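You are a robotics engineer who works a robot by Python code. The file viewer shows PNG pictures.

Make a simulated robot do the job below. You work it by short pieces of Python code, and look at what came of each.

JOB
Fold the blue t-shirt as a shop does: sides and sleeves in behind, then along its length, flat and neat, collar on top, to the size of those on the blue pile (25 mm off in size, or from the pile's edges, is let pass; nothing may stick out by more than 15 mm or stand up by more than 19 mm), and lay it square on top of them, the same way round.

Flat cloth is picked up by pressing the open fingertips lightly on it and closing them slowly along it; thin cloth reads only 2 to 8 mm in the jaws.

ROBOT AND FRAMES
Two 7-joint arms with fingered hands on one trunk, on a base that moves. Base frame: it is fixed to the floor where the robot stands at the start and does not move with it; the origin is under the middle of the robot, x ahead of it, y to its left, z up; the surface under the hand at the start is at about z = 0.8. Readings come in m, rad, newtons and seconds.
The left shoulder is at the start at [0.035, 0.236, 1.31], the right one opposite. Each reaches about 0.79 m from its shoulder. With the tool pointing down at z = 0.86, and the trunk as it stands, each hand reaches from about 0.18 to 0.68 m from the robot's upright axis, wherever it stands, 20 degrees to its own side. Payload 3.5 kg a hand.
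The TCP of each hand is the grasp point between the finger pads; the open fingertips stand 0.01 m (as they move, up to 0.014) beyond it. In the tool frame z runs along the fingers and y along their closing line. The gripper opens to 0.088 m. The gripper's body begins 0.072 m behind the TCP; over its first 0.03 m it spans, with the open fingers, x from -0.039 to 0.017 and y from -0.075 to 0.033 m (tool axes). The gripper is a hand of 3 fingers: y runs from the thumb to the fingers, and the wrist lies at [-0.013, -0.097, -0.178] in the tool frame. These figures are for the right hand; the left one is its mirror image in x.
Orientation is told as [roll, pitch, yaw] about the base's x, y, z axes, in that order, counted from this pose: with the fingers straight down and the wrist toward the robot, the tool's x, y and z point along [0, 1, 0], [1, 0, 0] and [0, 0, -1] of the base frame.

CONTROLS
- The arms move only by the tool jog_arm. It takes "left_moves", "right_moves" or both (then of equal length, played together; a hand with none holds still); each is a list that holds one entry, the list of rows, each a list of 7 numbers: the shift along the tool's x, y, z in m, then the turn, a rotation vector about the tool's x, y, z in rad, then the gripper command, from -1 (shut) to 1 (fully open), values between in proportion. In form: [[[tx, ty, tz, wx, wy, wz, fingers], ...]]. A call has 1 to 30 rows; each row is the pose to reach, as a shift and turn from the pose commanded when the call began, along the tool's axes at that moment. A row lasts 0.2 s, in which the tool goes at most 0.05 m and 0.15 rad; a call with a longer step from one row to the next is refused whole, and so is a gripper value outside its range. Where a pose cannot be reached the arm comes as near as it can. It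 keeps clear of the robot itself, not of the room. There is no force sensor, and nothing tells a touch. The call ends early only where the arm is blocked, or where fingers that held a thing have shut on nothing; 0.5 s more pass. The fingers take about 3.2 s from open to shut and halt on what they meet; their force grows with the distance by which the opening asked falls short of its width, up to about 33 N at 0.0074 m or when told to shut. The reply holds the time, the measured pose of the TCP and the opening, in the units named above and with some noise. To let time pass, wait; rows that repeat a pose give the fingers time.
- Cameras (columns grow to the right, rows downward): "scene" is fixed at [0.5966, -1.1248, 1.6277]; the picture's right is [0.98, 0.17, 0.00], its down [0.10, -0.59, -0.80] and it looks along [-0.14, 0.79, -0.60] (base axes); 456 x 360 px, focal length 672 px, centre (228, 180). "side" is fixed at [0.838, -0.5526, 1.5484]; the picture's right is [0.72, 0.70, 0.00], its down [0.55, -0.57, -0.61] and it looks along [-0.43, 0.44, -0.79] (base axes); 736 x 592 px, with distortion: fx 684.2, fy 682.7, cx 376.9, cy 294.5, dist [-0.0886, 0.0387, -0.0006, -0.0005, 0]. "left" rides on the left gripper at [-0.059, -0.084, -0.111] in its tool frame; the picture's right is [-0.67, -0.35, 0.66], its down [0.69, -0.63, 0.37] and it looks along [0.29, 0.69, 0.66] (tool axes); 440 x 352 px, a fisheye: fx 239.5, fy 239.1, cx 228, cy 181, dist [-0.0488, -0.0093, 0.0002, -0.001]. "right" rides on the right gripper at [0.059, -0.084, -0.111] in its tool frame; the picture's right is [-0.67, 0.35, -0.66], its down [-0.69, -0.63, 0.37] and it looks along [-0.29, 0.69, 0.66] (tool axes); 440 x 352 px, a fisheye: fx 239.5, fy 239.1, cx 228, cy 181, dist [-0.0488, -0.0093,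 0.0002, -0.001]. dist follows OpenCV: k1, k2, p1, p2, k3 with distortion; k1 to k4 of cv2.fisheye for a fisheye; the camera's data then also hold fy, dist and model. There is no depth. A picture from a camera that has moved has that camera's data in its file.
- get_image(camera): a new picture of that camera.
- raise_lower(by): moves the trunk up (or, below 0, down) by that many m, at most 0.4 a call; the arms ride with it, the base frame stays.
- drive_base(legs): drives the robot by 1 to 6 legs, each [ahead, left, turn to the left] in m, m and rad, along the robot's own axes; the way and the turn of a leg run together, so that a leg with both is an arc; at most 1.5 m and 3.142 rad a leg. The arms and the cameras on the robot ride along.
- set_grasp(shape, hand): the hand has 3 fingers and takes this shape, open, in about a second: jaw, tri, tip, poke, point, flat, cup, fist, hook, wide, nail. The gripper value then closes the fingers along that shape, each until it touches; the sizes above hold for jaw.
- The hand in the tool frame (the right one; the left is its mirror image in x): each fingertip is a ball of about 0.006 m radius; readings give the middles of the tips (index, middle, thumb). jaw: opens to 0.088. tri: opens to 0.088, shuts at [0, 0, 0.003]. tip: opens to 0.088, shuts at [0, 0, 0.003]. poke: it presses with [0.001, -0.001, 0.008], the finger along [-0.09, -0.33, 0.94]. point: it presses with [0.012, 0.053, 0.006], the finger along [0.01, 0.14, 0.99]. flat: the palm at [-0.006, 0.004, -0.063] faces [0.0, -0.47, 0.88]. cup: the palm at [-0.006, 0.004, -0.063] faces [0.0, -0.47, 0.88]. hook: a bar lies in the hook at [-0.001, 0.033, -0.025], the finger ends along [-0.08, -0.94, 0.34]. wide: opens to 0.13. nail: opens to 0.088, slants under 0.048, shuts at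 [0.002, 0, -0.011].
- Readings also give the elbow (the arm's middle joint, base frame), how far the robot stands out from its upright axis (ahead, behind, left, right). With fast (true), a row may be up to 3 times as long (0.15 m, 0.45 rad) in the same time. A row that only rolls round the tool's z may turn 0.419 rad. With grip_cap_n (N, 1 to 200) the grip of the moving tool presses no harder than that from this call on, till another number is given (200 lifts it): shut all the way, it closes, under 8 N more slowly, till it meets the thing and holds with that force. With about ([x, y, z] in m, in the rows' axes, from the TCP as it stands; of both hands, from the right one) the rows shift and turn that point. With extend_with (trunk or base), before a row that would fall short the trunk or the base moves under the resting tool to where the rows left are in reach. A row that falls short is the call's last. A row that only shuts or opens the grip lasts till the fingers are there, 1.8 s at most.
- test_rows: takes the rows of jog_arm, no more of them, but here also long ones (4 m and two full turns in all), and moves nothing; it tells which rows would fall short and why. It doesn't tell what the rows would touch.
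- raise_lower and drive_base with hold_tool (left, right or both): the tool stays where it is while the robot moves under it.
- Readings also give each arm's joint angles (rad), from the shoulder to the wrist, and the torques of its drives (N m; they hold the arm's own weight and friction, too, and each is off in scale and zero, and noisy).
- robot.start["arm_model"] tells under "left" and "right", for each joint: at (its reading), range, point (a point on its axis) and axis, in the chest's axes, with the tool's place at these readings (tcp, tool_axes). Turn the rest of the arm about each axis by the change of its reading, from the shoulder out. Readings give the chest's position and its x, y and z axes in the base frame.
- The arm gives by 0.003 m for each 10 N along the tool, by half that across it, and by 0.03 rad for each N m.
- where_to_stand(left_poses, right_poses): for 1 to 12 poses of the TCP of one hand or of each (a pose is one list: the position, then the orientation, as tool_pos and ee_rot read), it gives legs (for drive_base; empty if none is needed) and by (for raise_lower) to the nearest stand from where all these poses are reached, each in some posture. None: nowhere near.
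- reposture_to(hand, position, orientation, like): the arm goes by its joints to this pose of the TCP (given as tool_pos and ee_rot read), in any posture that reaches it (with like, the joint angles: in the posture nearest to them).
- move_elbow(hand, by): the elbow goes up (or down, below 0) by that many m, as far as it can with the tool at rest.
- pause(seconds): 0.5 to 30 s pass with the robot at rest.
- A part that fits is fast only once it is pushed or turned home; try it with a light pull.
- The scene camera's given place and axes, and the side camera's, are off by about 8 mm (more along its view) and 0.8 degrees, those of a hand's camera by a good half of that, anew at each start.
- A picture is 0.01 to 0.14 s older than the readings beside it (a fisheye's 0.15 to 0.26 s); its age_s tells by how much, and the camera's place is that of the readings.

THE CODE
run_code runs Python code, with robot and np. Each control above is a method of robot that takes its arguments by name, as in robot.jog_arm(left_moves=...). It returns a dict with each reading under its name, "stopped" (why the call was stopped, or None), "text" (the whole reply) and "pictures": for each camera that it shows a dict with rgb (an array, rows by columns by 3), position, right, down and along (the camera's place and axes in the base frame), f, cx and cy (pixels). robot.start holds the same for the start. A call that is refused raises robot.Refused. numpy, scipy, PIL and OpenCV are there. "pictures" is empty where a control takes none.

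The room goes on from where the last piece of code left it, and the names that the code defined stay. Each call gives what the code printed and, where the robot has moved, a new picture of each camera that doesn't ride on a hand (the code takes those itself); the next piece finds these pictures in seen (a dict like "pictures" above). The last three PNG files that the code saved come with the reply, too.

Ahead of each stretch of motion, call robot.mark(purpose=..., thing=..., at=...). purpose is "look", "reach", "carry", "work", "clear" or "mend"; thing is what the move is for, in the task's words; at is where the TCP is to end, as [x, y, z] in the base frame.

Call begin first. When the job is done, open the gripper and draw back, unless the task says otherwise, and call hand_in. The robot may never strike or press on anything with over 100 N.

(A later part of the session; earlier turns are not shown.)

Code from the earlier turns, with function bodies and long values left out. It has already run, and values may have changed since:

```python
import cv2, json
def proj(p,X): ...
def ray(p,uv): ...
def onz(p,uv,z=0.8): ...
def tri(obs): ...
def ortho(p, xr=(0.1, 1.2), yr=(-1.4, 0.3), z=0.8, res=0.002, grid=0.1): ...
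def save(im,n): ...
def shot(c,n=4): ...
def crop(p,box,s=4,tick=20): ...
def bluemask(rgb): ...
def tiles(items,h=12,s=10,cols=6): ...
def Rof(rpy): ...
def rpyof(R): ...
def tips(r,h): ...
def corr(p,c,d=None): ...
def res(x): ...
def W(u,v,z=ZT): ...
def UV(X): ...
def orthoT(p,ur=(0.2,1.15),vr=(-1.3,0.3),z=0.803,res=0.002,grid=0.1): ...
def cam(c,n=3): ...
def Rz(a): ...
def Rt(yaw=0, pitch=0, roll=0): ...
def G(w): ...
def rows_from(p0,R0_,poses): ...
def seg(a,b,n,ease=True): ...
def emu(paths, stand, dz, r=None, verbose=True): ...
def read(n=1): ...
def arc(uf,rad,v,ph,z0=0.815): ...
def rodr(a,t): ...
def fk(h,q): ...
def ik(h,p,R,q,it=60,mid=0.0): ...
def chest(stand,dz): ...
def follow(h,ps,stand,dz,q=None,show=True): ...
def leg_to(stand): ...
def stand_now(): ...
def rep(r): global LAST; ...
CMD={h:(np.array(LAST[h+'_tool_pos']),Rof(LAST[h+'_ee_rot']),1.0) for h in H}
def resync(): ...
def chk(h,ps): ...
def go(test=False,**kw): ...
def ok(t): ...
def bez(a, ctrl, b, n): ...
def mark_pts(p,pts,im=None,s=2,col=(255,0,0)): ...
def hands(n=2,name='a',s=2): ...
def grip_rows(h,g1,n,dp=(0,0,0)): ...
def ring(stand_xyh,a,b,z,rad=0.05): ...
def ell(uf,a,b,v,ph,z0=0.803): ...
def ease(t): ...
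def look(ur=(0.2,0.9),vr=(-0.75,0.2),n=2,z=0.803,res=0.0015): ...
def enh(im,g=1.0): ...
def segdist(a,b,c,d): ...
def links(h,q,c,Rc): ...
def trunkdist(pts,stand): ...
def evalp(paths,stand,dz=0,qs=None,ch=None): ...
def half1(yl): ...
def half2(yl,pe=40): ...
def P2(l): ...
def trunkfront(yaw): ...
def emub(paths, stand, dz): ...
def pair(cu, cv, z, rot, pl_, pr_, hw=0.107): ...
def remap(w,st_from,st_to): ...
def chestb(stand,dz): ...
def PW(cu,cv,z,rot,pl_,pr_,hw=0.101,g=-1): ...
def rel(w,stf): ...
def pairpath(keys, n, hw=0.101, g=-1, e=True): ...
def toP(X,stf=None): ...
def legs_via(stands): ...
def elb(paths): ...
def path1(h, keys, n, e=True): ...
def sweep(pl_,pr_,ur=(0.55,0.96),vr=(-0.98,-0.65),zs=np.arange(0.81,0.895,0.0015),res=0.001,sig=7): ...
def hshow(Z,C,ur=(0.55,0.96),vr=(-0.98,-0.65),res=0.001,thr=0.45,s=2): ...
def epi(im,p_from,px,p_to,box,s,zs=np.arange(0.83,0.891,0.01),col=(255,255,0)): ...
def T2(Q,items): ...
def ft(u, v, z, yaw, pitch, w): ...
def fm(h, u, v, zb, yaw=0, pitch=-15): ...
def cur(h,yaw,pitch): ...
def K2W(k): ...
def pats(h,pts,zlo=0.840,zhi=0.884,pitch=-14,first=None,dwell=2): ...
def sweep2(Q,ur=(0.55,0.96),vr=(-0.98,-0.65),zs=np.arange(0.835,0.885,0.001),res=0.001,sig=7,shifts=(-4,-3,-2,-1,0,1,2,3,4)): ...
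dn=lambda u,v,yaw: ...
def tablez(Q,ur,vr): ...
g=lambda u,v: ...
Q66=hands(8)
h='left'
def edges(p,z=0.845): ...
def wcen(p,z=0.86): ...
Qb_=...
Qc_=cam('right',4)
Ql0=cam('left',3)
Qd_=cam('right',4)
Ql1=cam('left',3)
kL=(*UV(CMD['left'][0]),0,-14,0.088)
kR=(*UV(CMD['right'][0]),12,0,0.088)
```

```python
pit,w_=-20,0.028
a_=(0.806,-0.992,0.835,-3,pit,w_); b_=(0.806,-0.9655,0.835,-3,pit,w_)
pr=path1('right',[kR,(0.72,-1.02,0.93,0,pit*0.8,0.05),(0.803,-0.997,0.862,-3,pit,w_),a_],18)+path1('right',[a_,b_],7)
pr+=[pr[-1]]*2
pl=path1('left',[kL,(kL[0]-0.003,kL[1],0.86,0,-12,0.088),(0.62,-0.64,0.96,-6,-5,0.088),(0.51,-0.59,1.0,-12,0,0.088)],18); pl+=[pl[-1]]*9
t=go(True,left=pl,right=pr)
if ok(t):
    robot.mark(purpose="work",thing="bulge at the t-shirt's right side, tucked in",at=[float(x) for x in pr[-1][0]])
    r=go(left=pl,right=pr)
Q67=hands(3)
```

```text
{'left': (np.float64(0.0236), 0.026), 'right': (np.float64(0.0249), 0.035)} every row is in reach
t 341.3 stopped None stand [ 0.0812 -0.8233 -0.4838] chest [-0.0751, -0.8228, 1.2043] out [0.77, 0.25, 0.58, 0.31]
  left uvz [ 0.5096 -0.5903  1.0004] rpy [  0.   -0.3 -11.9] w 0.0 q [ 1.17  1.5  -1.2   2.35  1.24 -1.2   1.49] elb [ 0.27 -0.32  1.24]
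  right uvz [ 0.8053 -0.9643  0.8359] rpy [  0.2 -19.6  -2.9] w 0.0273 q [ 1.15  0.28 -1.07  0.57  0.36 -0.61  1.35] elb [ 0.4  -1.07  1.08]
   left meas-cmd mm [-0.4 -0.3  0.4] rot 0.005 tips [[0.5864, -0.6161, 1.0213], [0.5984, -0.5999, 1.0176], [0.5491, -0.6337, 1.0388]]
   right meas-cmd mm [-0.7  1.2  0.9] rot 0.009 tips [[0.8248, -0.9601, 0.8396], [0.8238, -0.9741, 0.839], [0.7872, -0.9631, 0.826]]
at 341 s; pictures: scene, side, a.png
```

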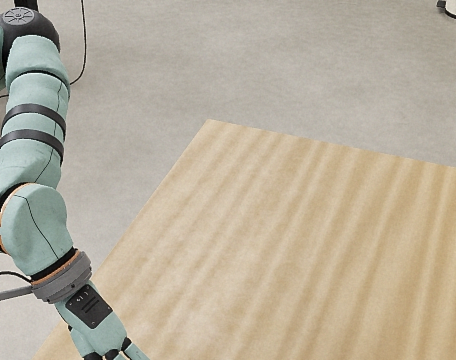

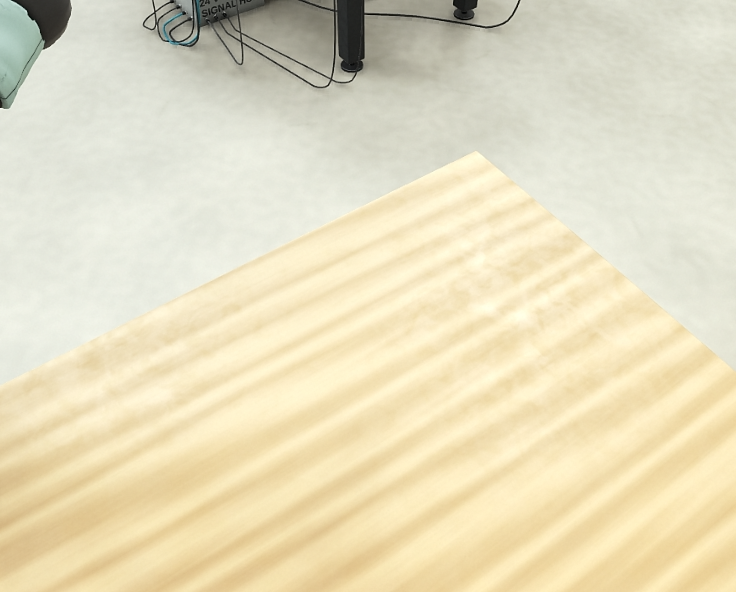

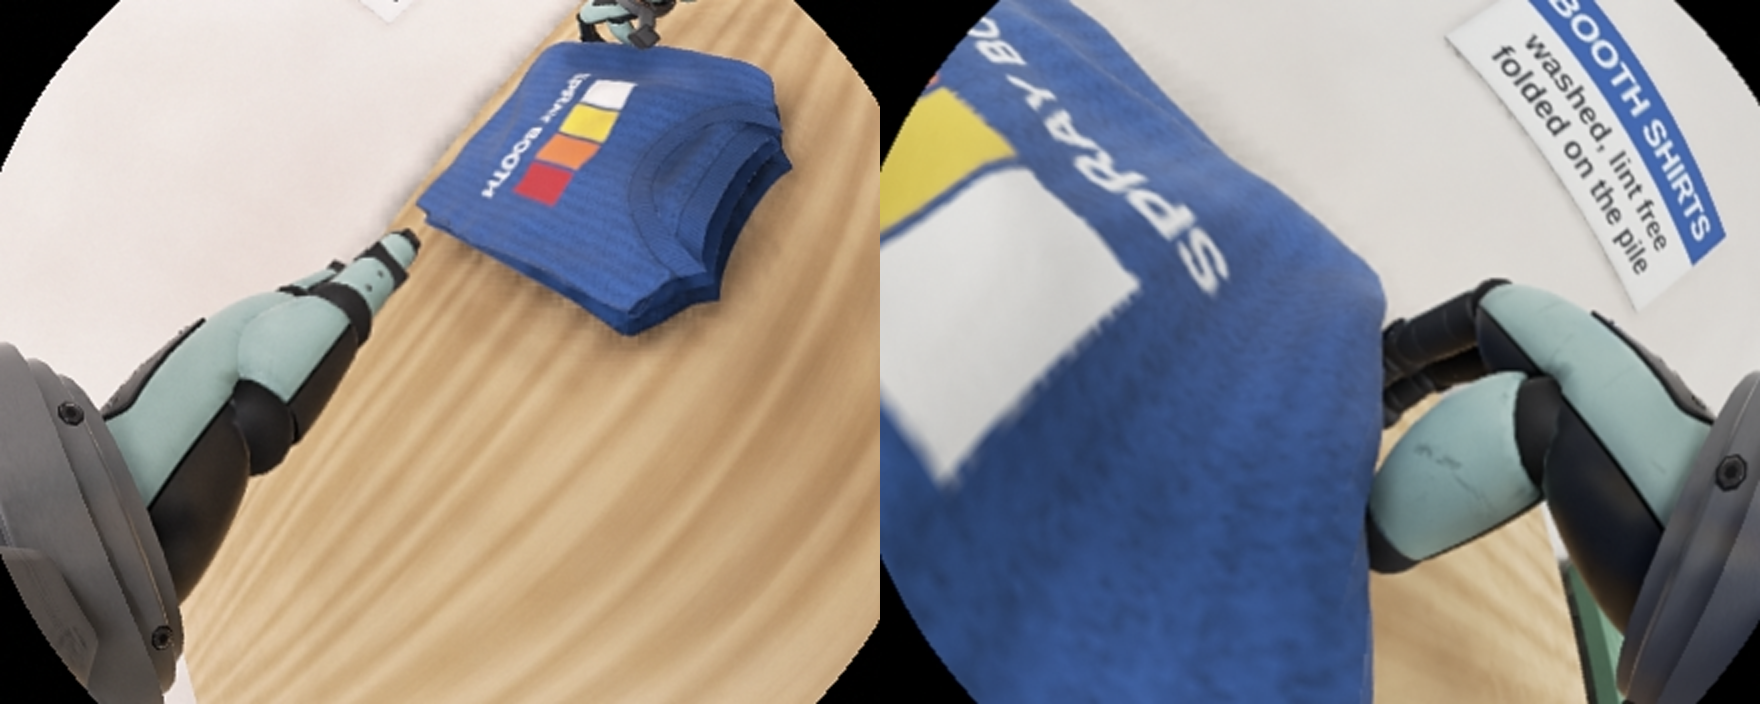

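```python
robot.mark(purpose="clear",thing="folded t-shirt on the pile",at=[float(x) for x in W(0.50,-1.05,1.0)])
c_=(0.68,-1.04,0.94,6,-8,0.06)
pr=path1('right',[b_,(0.804,-0.99,0.838,-3,pit,w_),(0.78,-1.015,0.875,0,-17,0.04),c_],14)
t=go(True,right=pr)
if ok(t):
    r=go(right=pr); r=robot.pause(seconds=0.5); rep(r)
Q68=hands(6)
print(UV(Q68['right']['position']),np.array(edges(Q68['right'],0.842)),wcen(Q68['right']))
save(np.hstack([enh(orthoT(Q68['right'],(0.55,0.96),(-1.0,-0.85),0.845,0.0005,grid=0.02)),cv2.resize(enh(crop(Q68['right'],(0,0,300,300),3)),(820,820))]),'b')
```

```text
{'right': (np.float64(0.0177), 0.029)} every row is in reach
t 344.7 stopped None stand [ 0.0812 -0.8233 -0.4838] chest [-0.0759, -0.8233, 1.205] out [0.66, 0.25, 0.58, 0.5]
  left uvz [ 0.5096 -0.5908  1.0005] rpy [  0.   -0.3 -11.9] w 0.0 q [ 1.16  1.5  -1.2   2.35  1.24 -1.2   1.49] elb [ 0.27 -0.32  1.24]
  right uvz [ 0.6774 -1.0402  0.941 ] rpy [ 0.2 -7.7  6. ] w 0.0618 q [ 1.06  0.98 -1.05  1.65  1.01 -1.11  1.26] elb [ 0.35 -1.26  1.14]
   left meas-cmd mm [-0.4 -0.8  0.5] rot 0.005 tips [[0.5864, -0.6166, 1.0214], [0.5984, -0.6004, 1.0177], [0.5491, -0.6342, 1.0389]]
   right meas-cmd mm [-2.6 -0.2  1. ] rot 0.006 tips [[0.7127, -1.0309, 0.942], [0.7145, -1.045, 0.9435], [0.642, -1.0443, 0.9332]]
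t 345.2 stopped None stand [ 0.0812 -0.8233 -0.4838] chest [-0.076, -0.8234, 1.205] out [0.66, 0.25, 0.58, 0.5]
  left uvz [ 0.5094 -0.591   1.0006] rpy [  0.   -0.3 -11.9] w 0.0 q [ 1.16  1.5  -1.2   2.35  1.24 -1.2   1.49] elb [ 0.27 -0.32  1.24]
  right uvz [ 0.6774 -1.0404  0.9417] rpy [ 0.1 -7.8  6. ] w 0.0618 q [ 1.06  0.98 -1.05  1.66  1.01 -1.11  1.26] elb [ 0.35 -1.26  1.14]
[ 0.57603987 -0.9918344   1.04172082] [-0.9605 -0.9605 -0.965  -0.966  -0.9675 -0.969  -0.9625] (np.float64(0.7472), np.float64(-0.889))
at 345 s; pictures: scene, side, a.png, b.png
```

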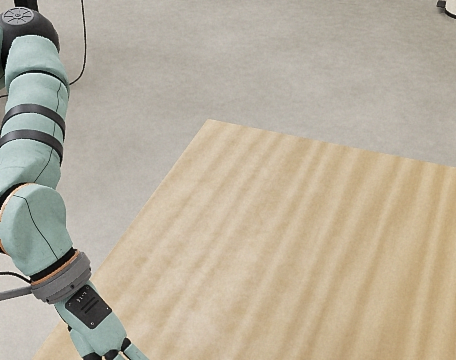

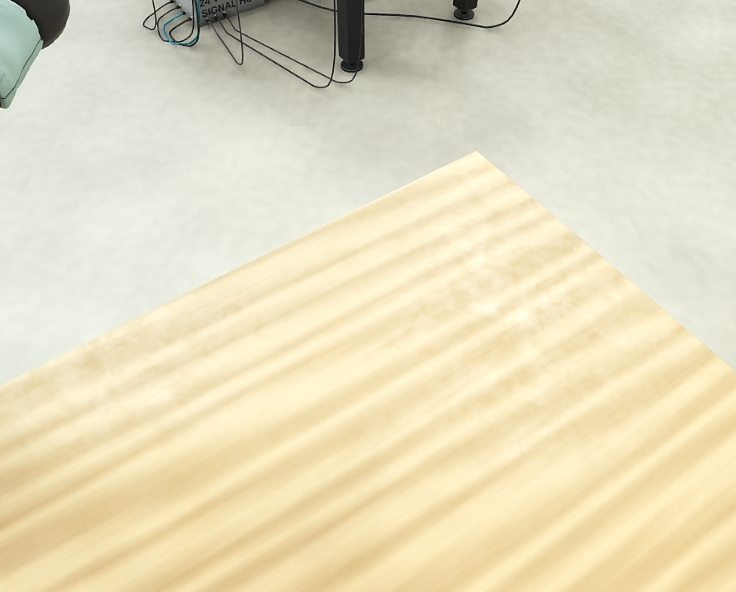

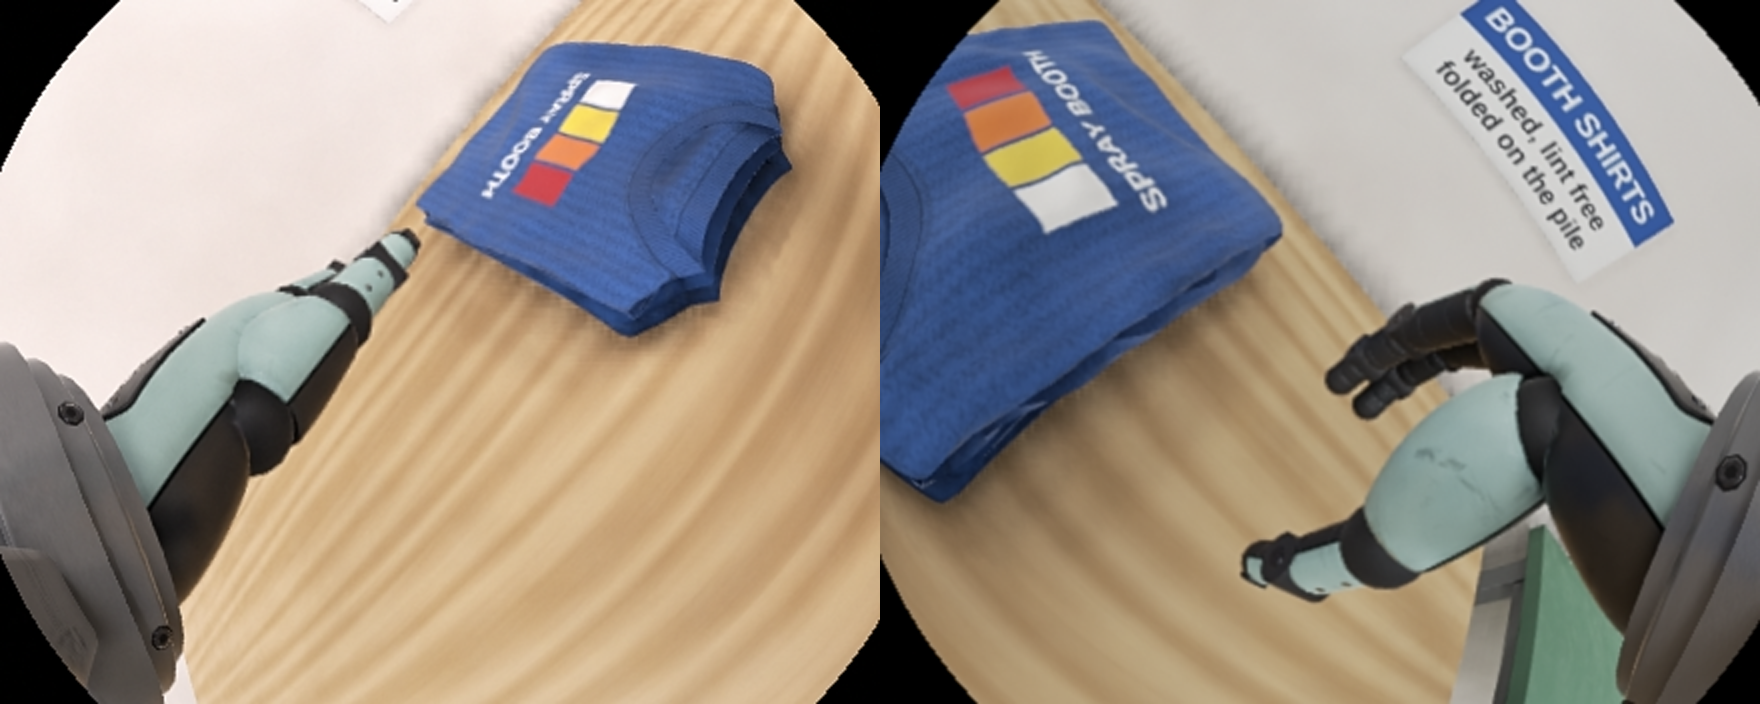

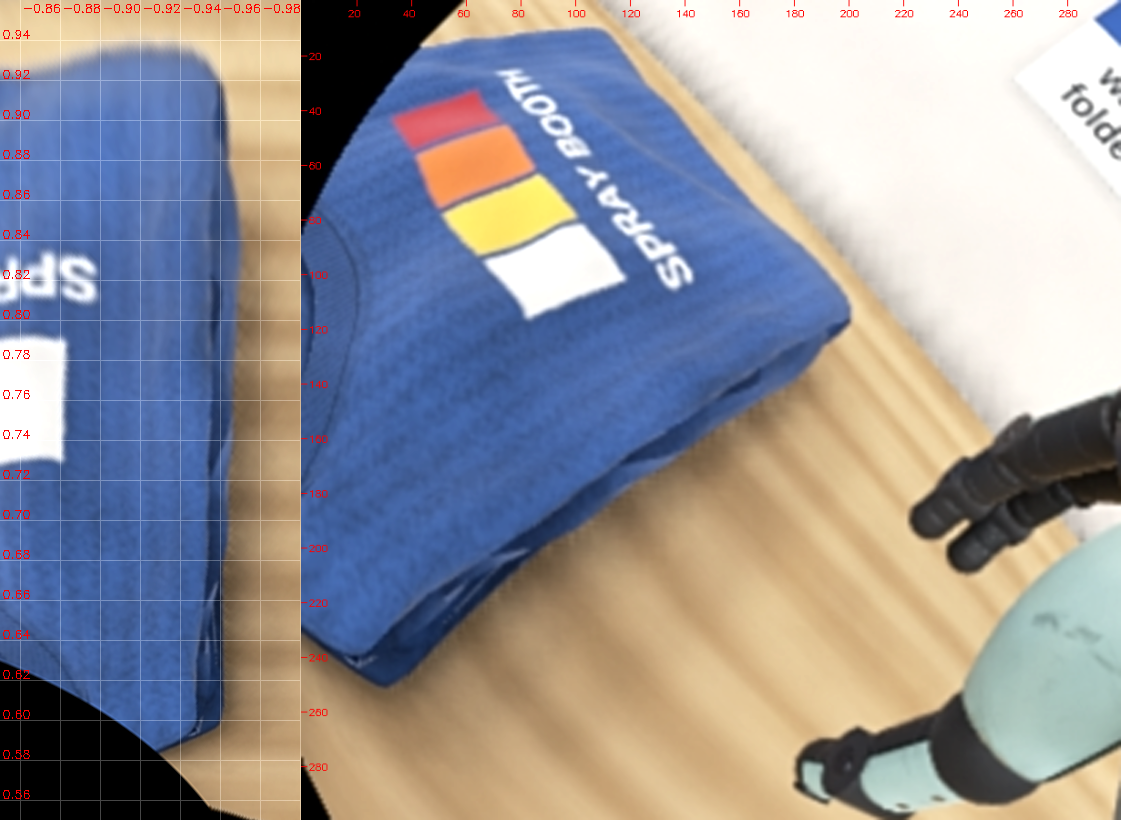

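```python
def sil(p,z,side):
    vr=(-1.02,-0.89) if side=='R' else (-0.74,-0.62)
    im=orthoT(p,(0.55,0.96),vr,z,0.0005,grid=0).astype(float); m=(im[...,2]-im[...,0])>5
    f=(lambda a:a.max()) if side=='R' else (lambda a:a.min())
    return np.array([round(vr[1]-0.0005*f(np.nonzero(m[int((0.96-u)/0.0005)])[0]),4) for u in (0.62,0.68,0.74,0.78,0.81,0.85,0.89)])
print('right edge seen from the left  before',sil(Q66['left'],0.86,'R'),'\n after',sil(Q68['left'],0.86,'R'))
print('left edge seen from the left  before',sil(Q66['left'],0.85,'L'),'\n after',sil(Q68['left'],0.85,'L'))
Z8,C8=sweep2(Q68)
save(np.hstack([hshow(Z8,C8,thr=0.5)]+[cv2.resize(enh(orthoT(q,(0.55,0.96),(-0.98,-0.65),0.855,0.001)),None,fx=2,fy=2) for q in (Q66['left'],Q68['left'])]),'b')
save(np.hstack([enh(crop(Q66['left'],(195,10,405,180),4)),enh(crop(Q68['left'],(195,10,405,180),4))]),'a')
```

```text
right edge seen from the left  before [-0.9555 -0.9595 -0.962  -0.963  -0.9635 -0.965  -0.9645] 
 after [-0.9535 -0.959  -0.963  -0.963  -0.965  -0.966  -0.9645]
left edge seen from the left  before [-0.674  -0.674  -0.6725 -0.6715 -0.672  -0.6715 -0.6765] 
 after [-0.675  -0.674  -0.6735 -0.6725 -0.672  -0.672  -0.62  ]
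shift -2 [0.63 0.66 0.68 0.67 0.65 0.62 0.61 0.59 0.58]
at 345 s; pictures: b.png, a.png
```

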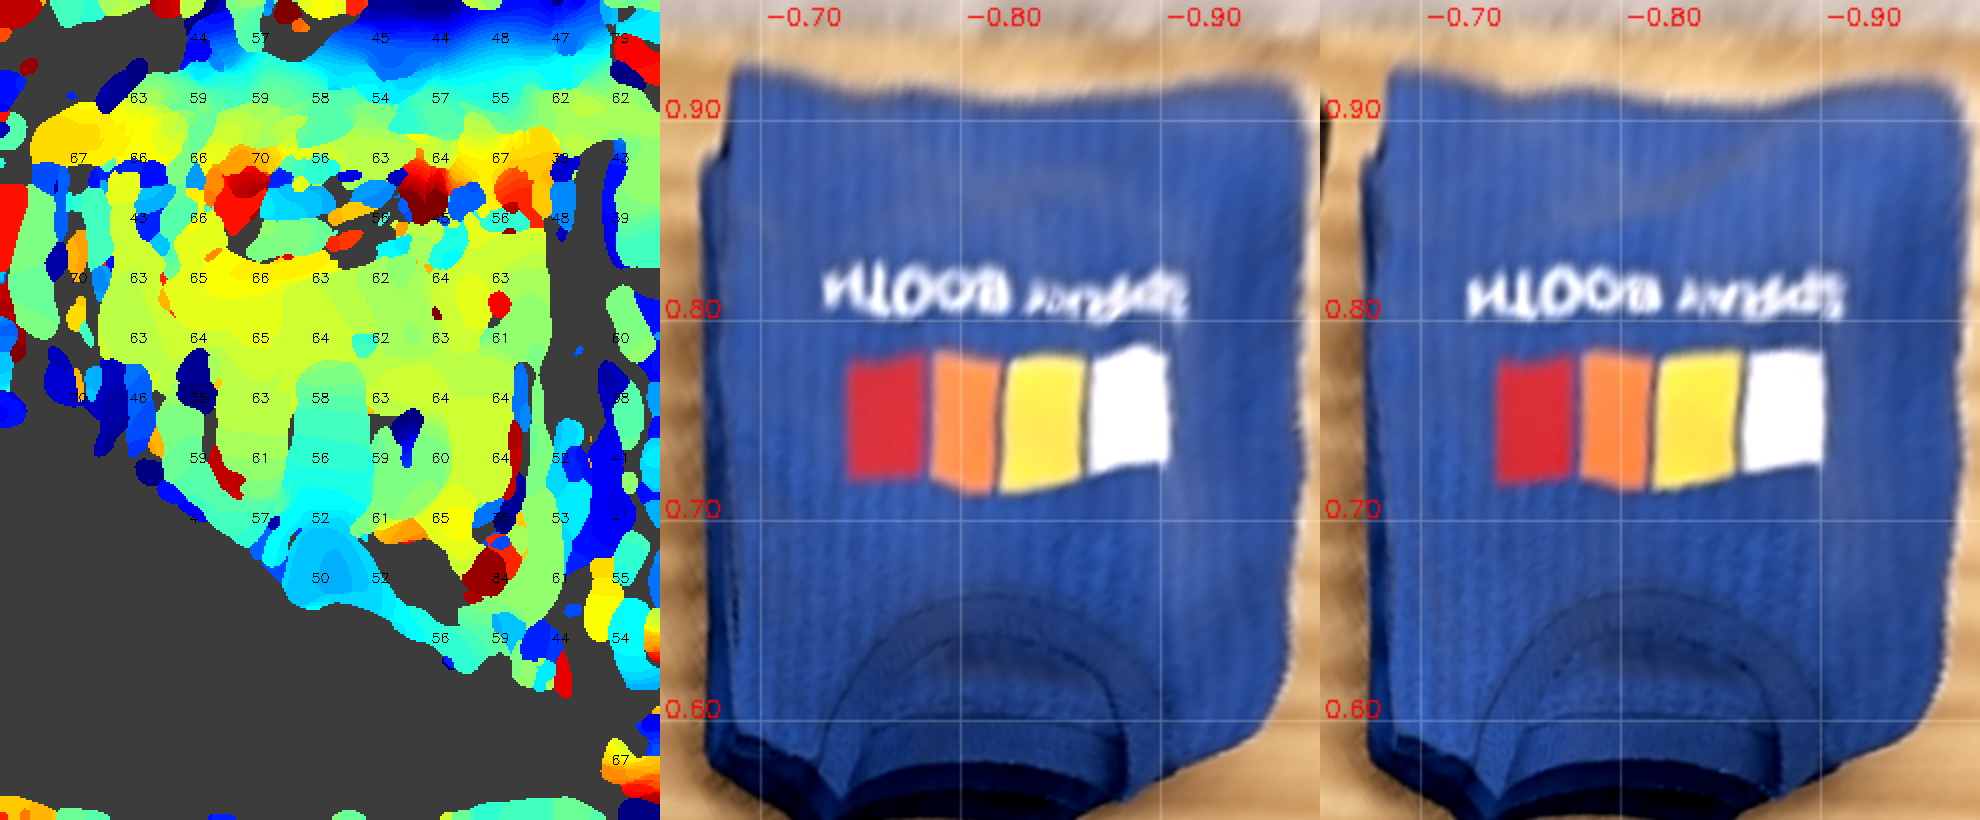

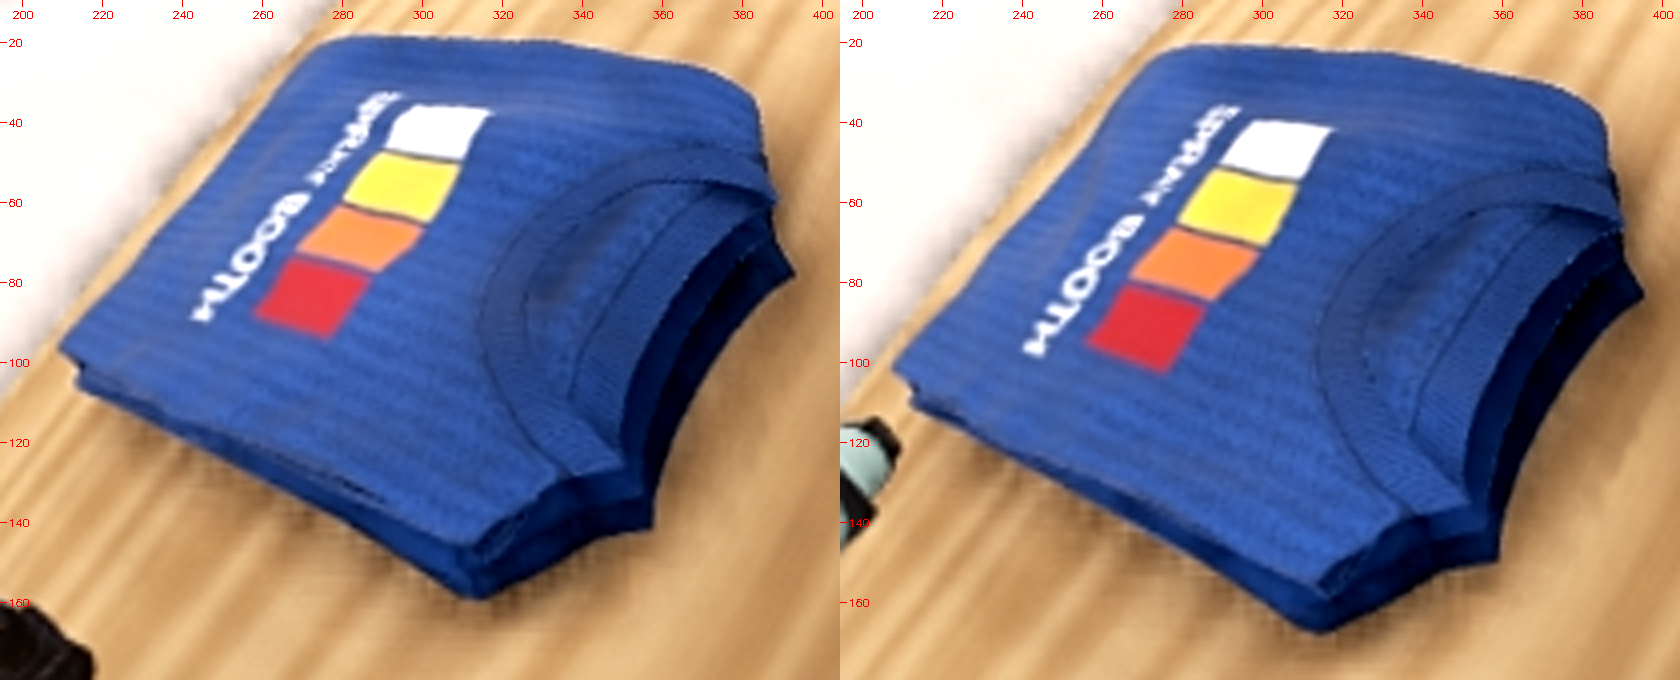

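```python
robot.mark(purpose="clear",thing="folded t-shirt on the pile",at=[float(x) for x in W(0.51,-1.05,1.0)])
pr=path1('right',[c_,(0.51,-1.05,1.0,12,0,0.088)],9)
t=go(True,right=pr)
if ok(t): r=go(right=pr)
r=robot.set_grasp(shape='jaw',hand='left'); r=robot.pause(seconds=1.0); rep(r)
Q69=hands(6)
print(np.array(edges(Q69['right'],0.842)))
T2(Q69,[])
```

```text
{'right': (np.float64(0.023), 0.022)} every row is in reach
t 347.9 stopped None stand [ 0.0812 -0.8233 -0.4838] chest [-0.0767, -0.8235, 1.205] out [0.53, 0.25, 0.58, 0.57]
  left uvz [ 0.5093 -0.5912  1.0007] rpy [  0.   -0.3 -11.9] w 0.0 q [ 1.16  1.5  -1.2   2.35  1.24 -1.2   1.49] elb [ 0.27 -0.32  1.24]
  right uvz [ 0.5087 -1.05    1.0015] rpy [ 0.3  0.  11.9] w 0.085 q [ 1.01  1.4  -0.98  2.32  1.31 -1.33  1.46] elb [ 0.27 -1.33  1.21]
   left meas-cmd mm [-0.7 -1.2  0.7] rot 0.005 tips [[0.5861, -0.617, 1.0216], [0.5982, -0.6008, 1.0179], [0.5488, -0.6346, 1.0391]]
   right meas-cmd mm [-1.3  0.   1.5] rot 0.005 tips [[0.5546, -1.0353, 0.9987], [0.5599, -1.0477, 0.9988], [0.4597, -1.0604, 0.9999]]
t 349.8 stopped None stand [ 0.0812 -0.8233 -0.4838] chest [-0.0765, -0.8236, 1.205] out [0.5, 0.25, 0.58, 0.57]
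  left uvz [ 0.5095 -0.5911  1.0006] rpy [  0.   -0.3 -11.9] w 0.0867 q [ 1.16  1.5  -1.2   2.35  1.24 -1.2   1.49] elb [ 0.27 -0.32  1.24]
  right uvz [ 0.509  -1.05    1.0015] rpy [ 0.2  0.  11.9] w 0.085 q [ 1.01  1.4  -0.98  2.32  1.31 -1.33  1.46] elb [ 0.27 -1.33  1.21]
[-0.96   -0.96   -0.965  -0.9655 -0.967  -0.9675 -0.962 ]
at 350 s; pictures: scene, side, a.png
```

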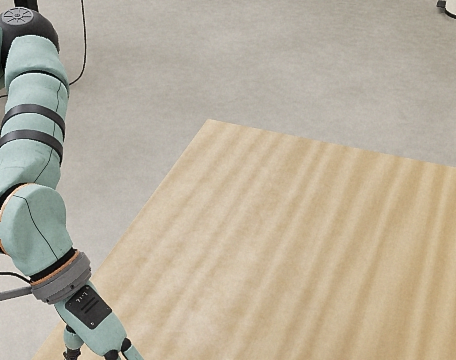

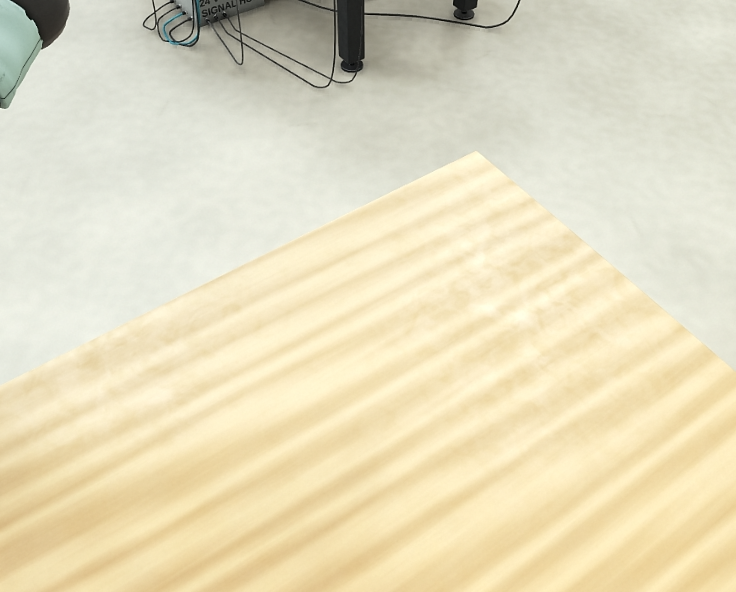

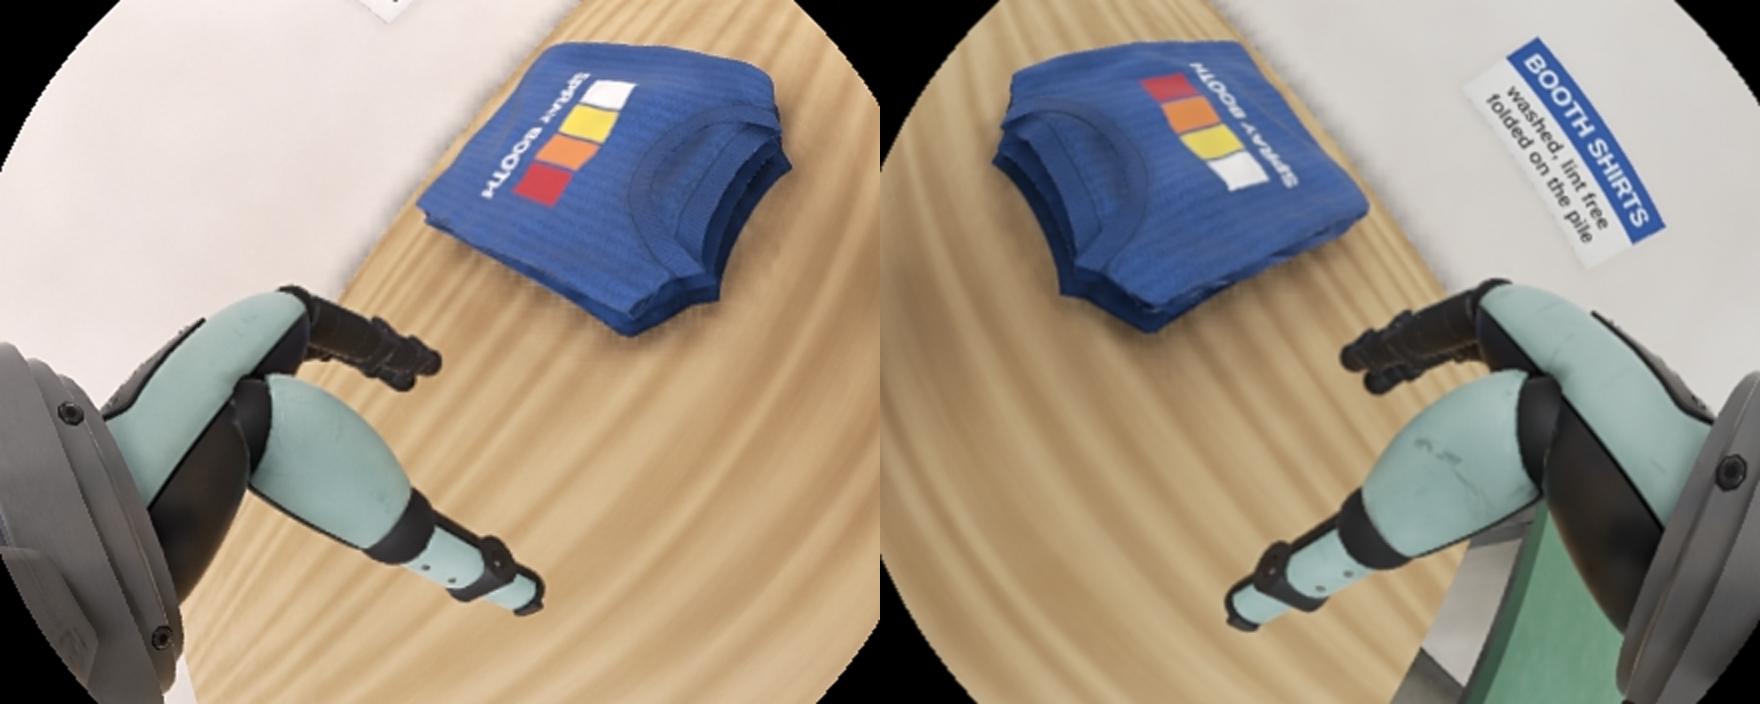

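Request:
hand_in()

```text
Handed in.
```

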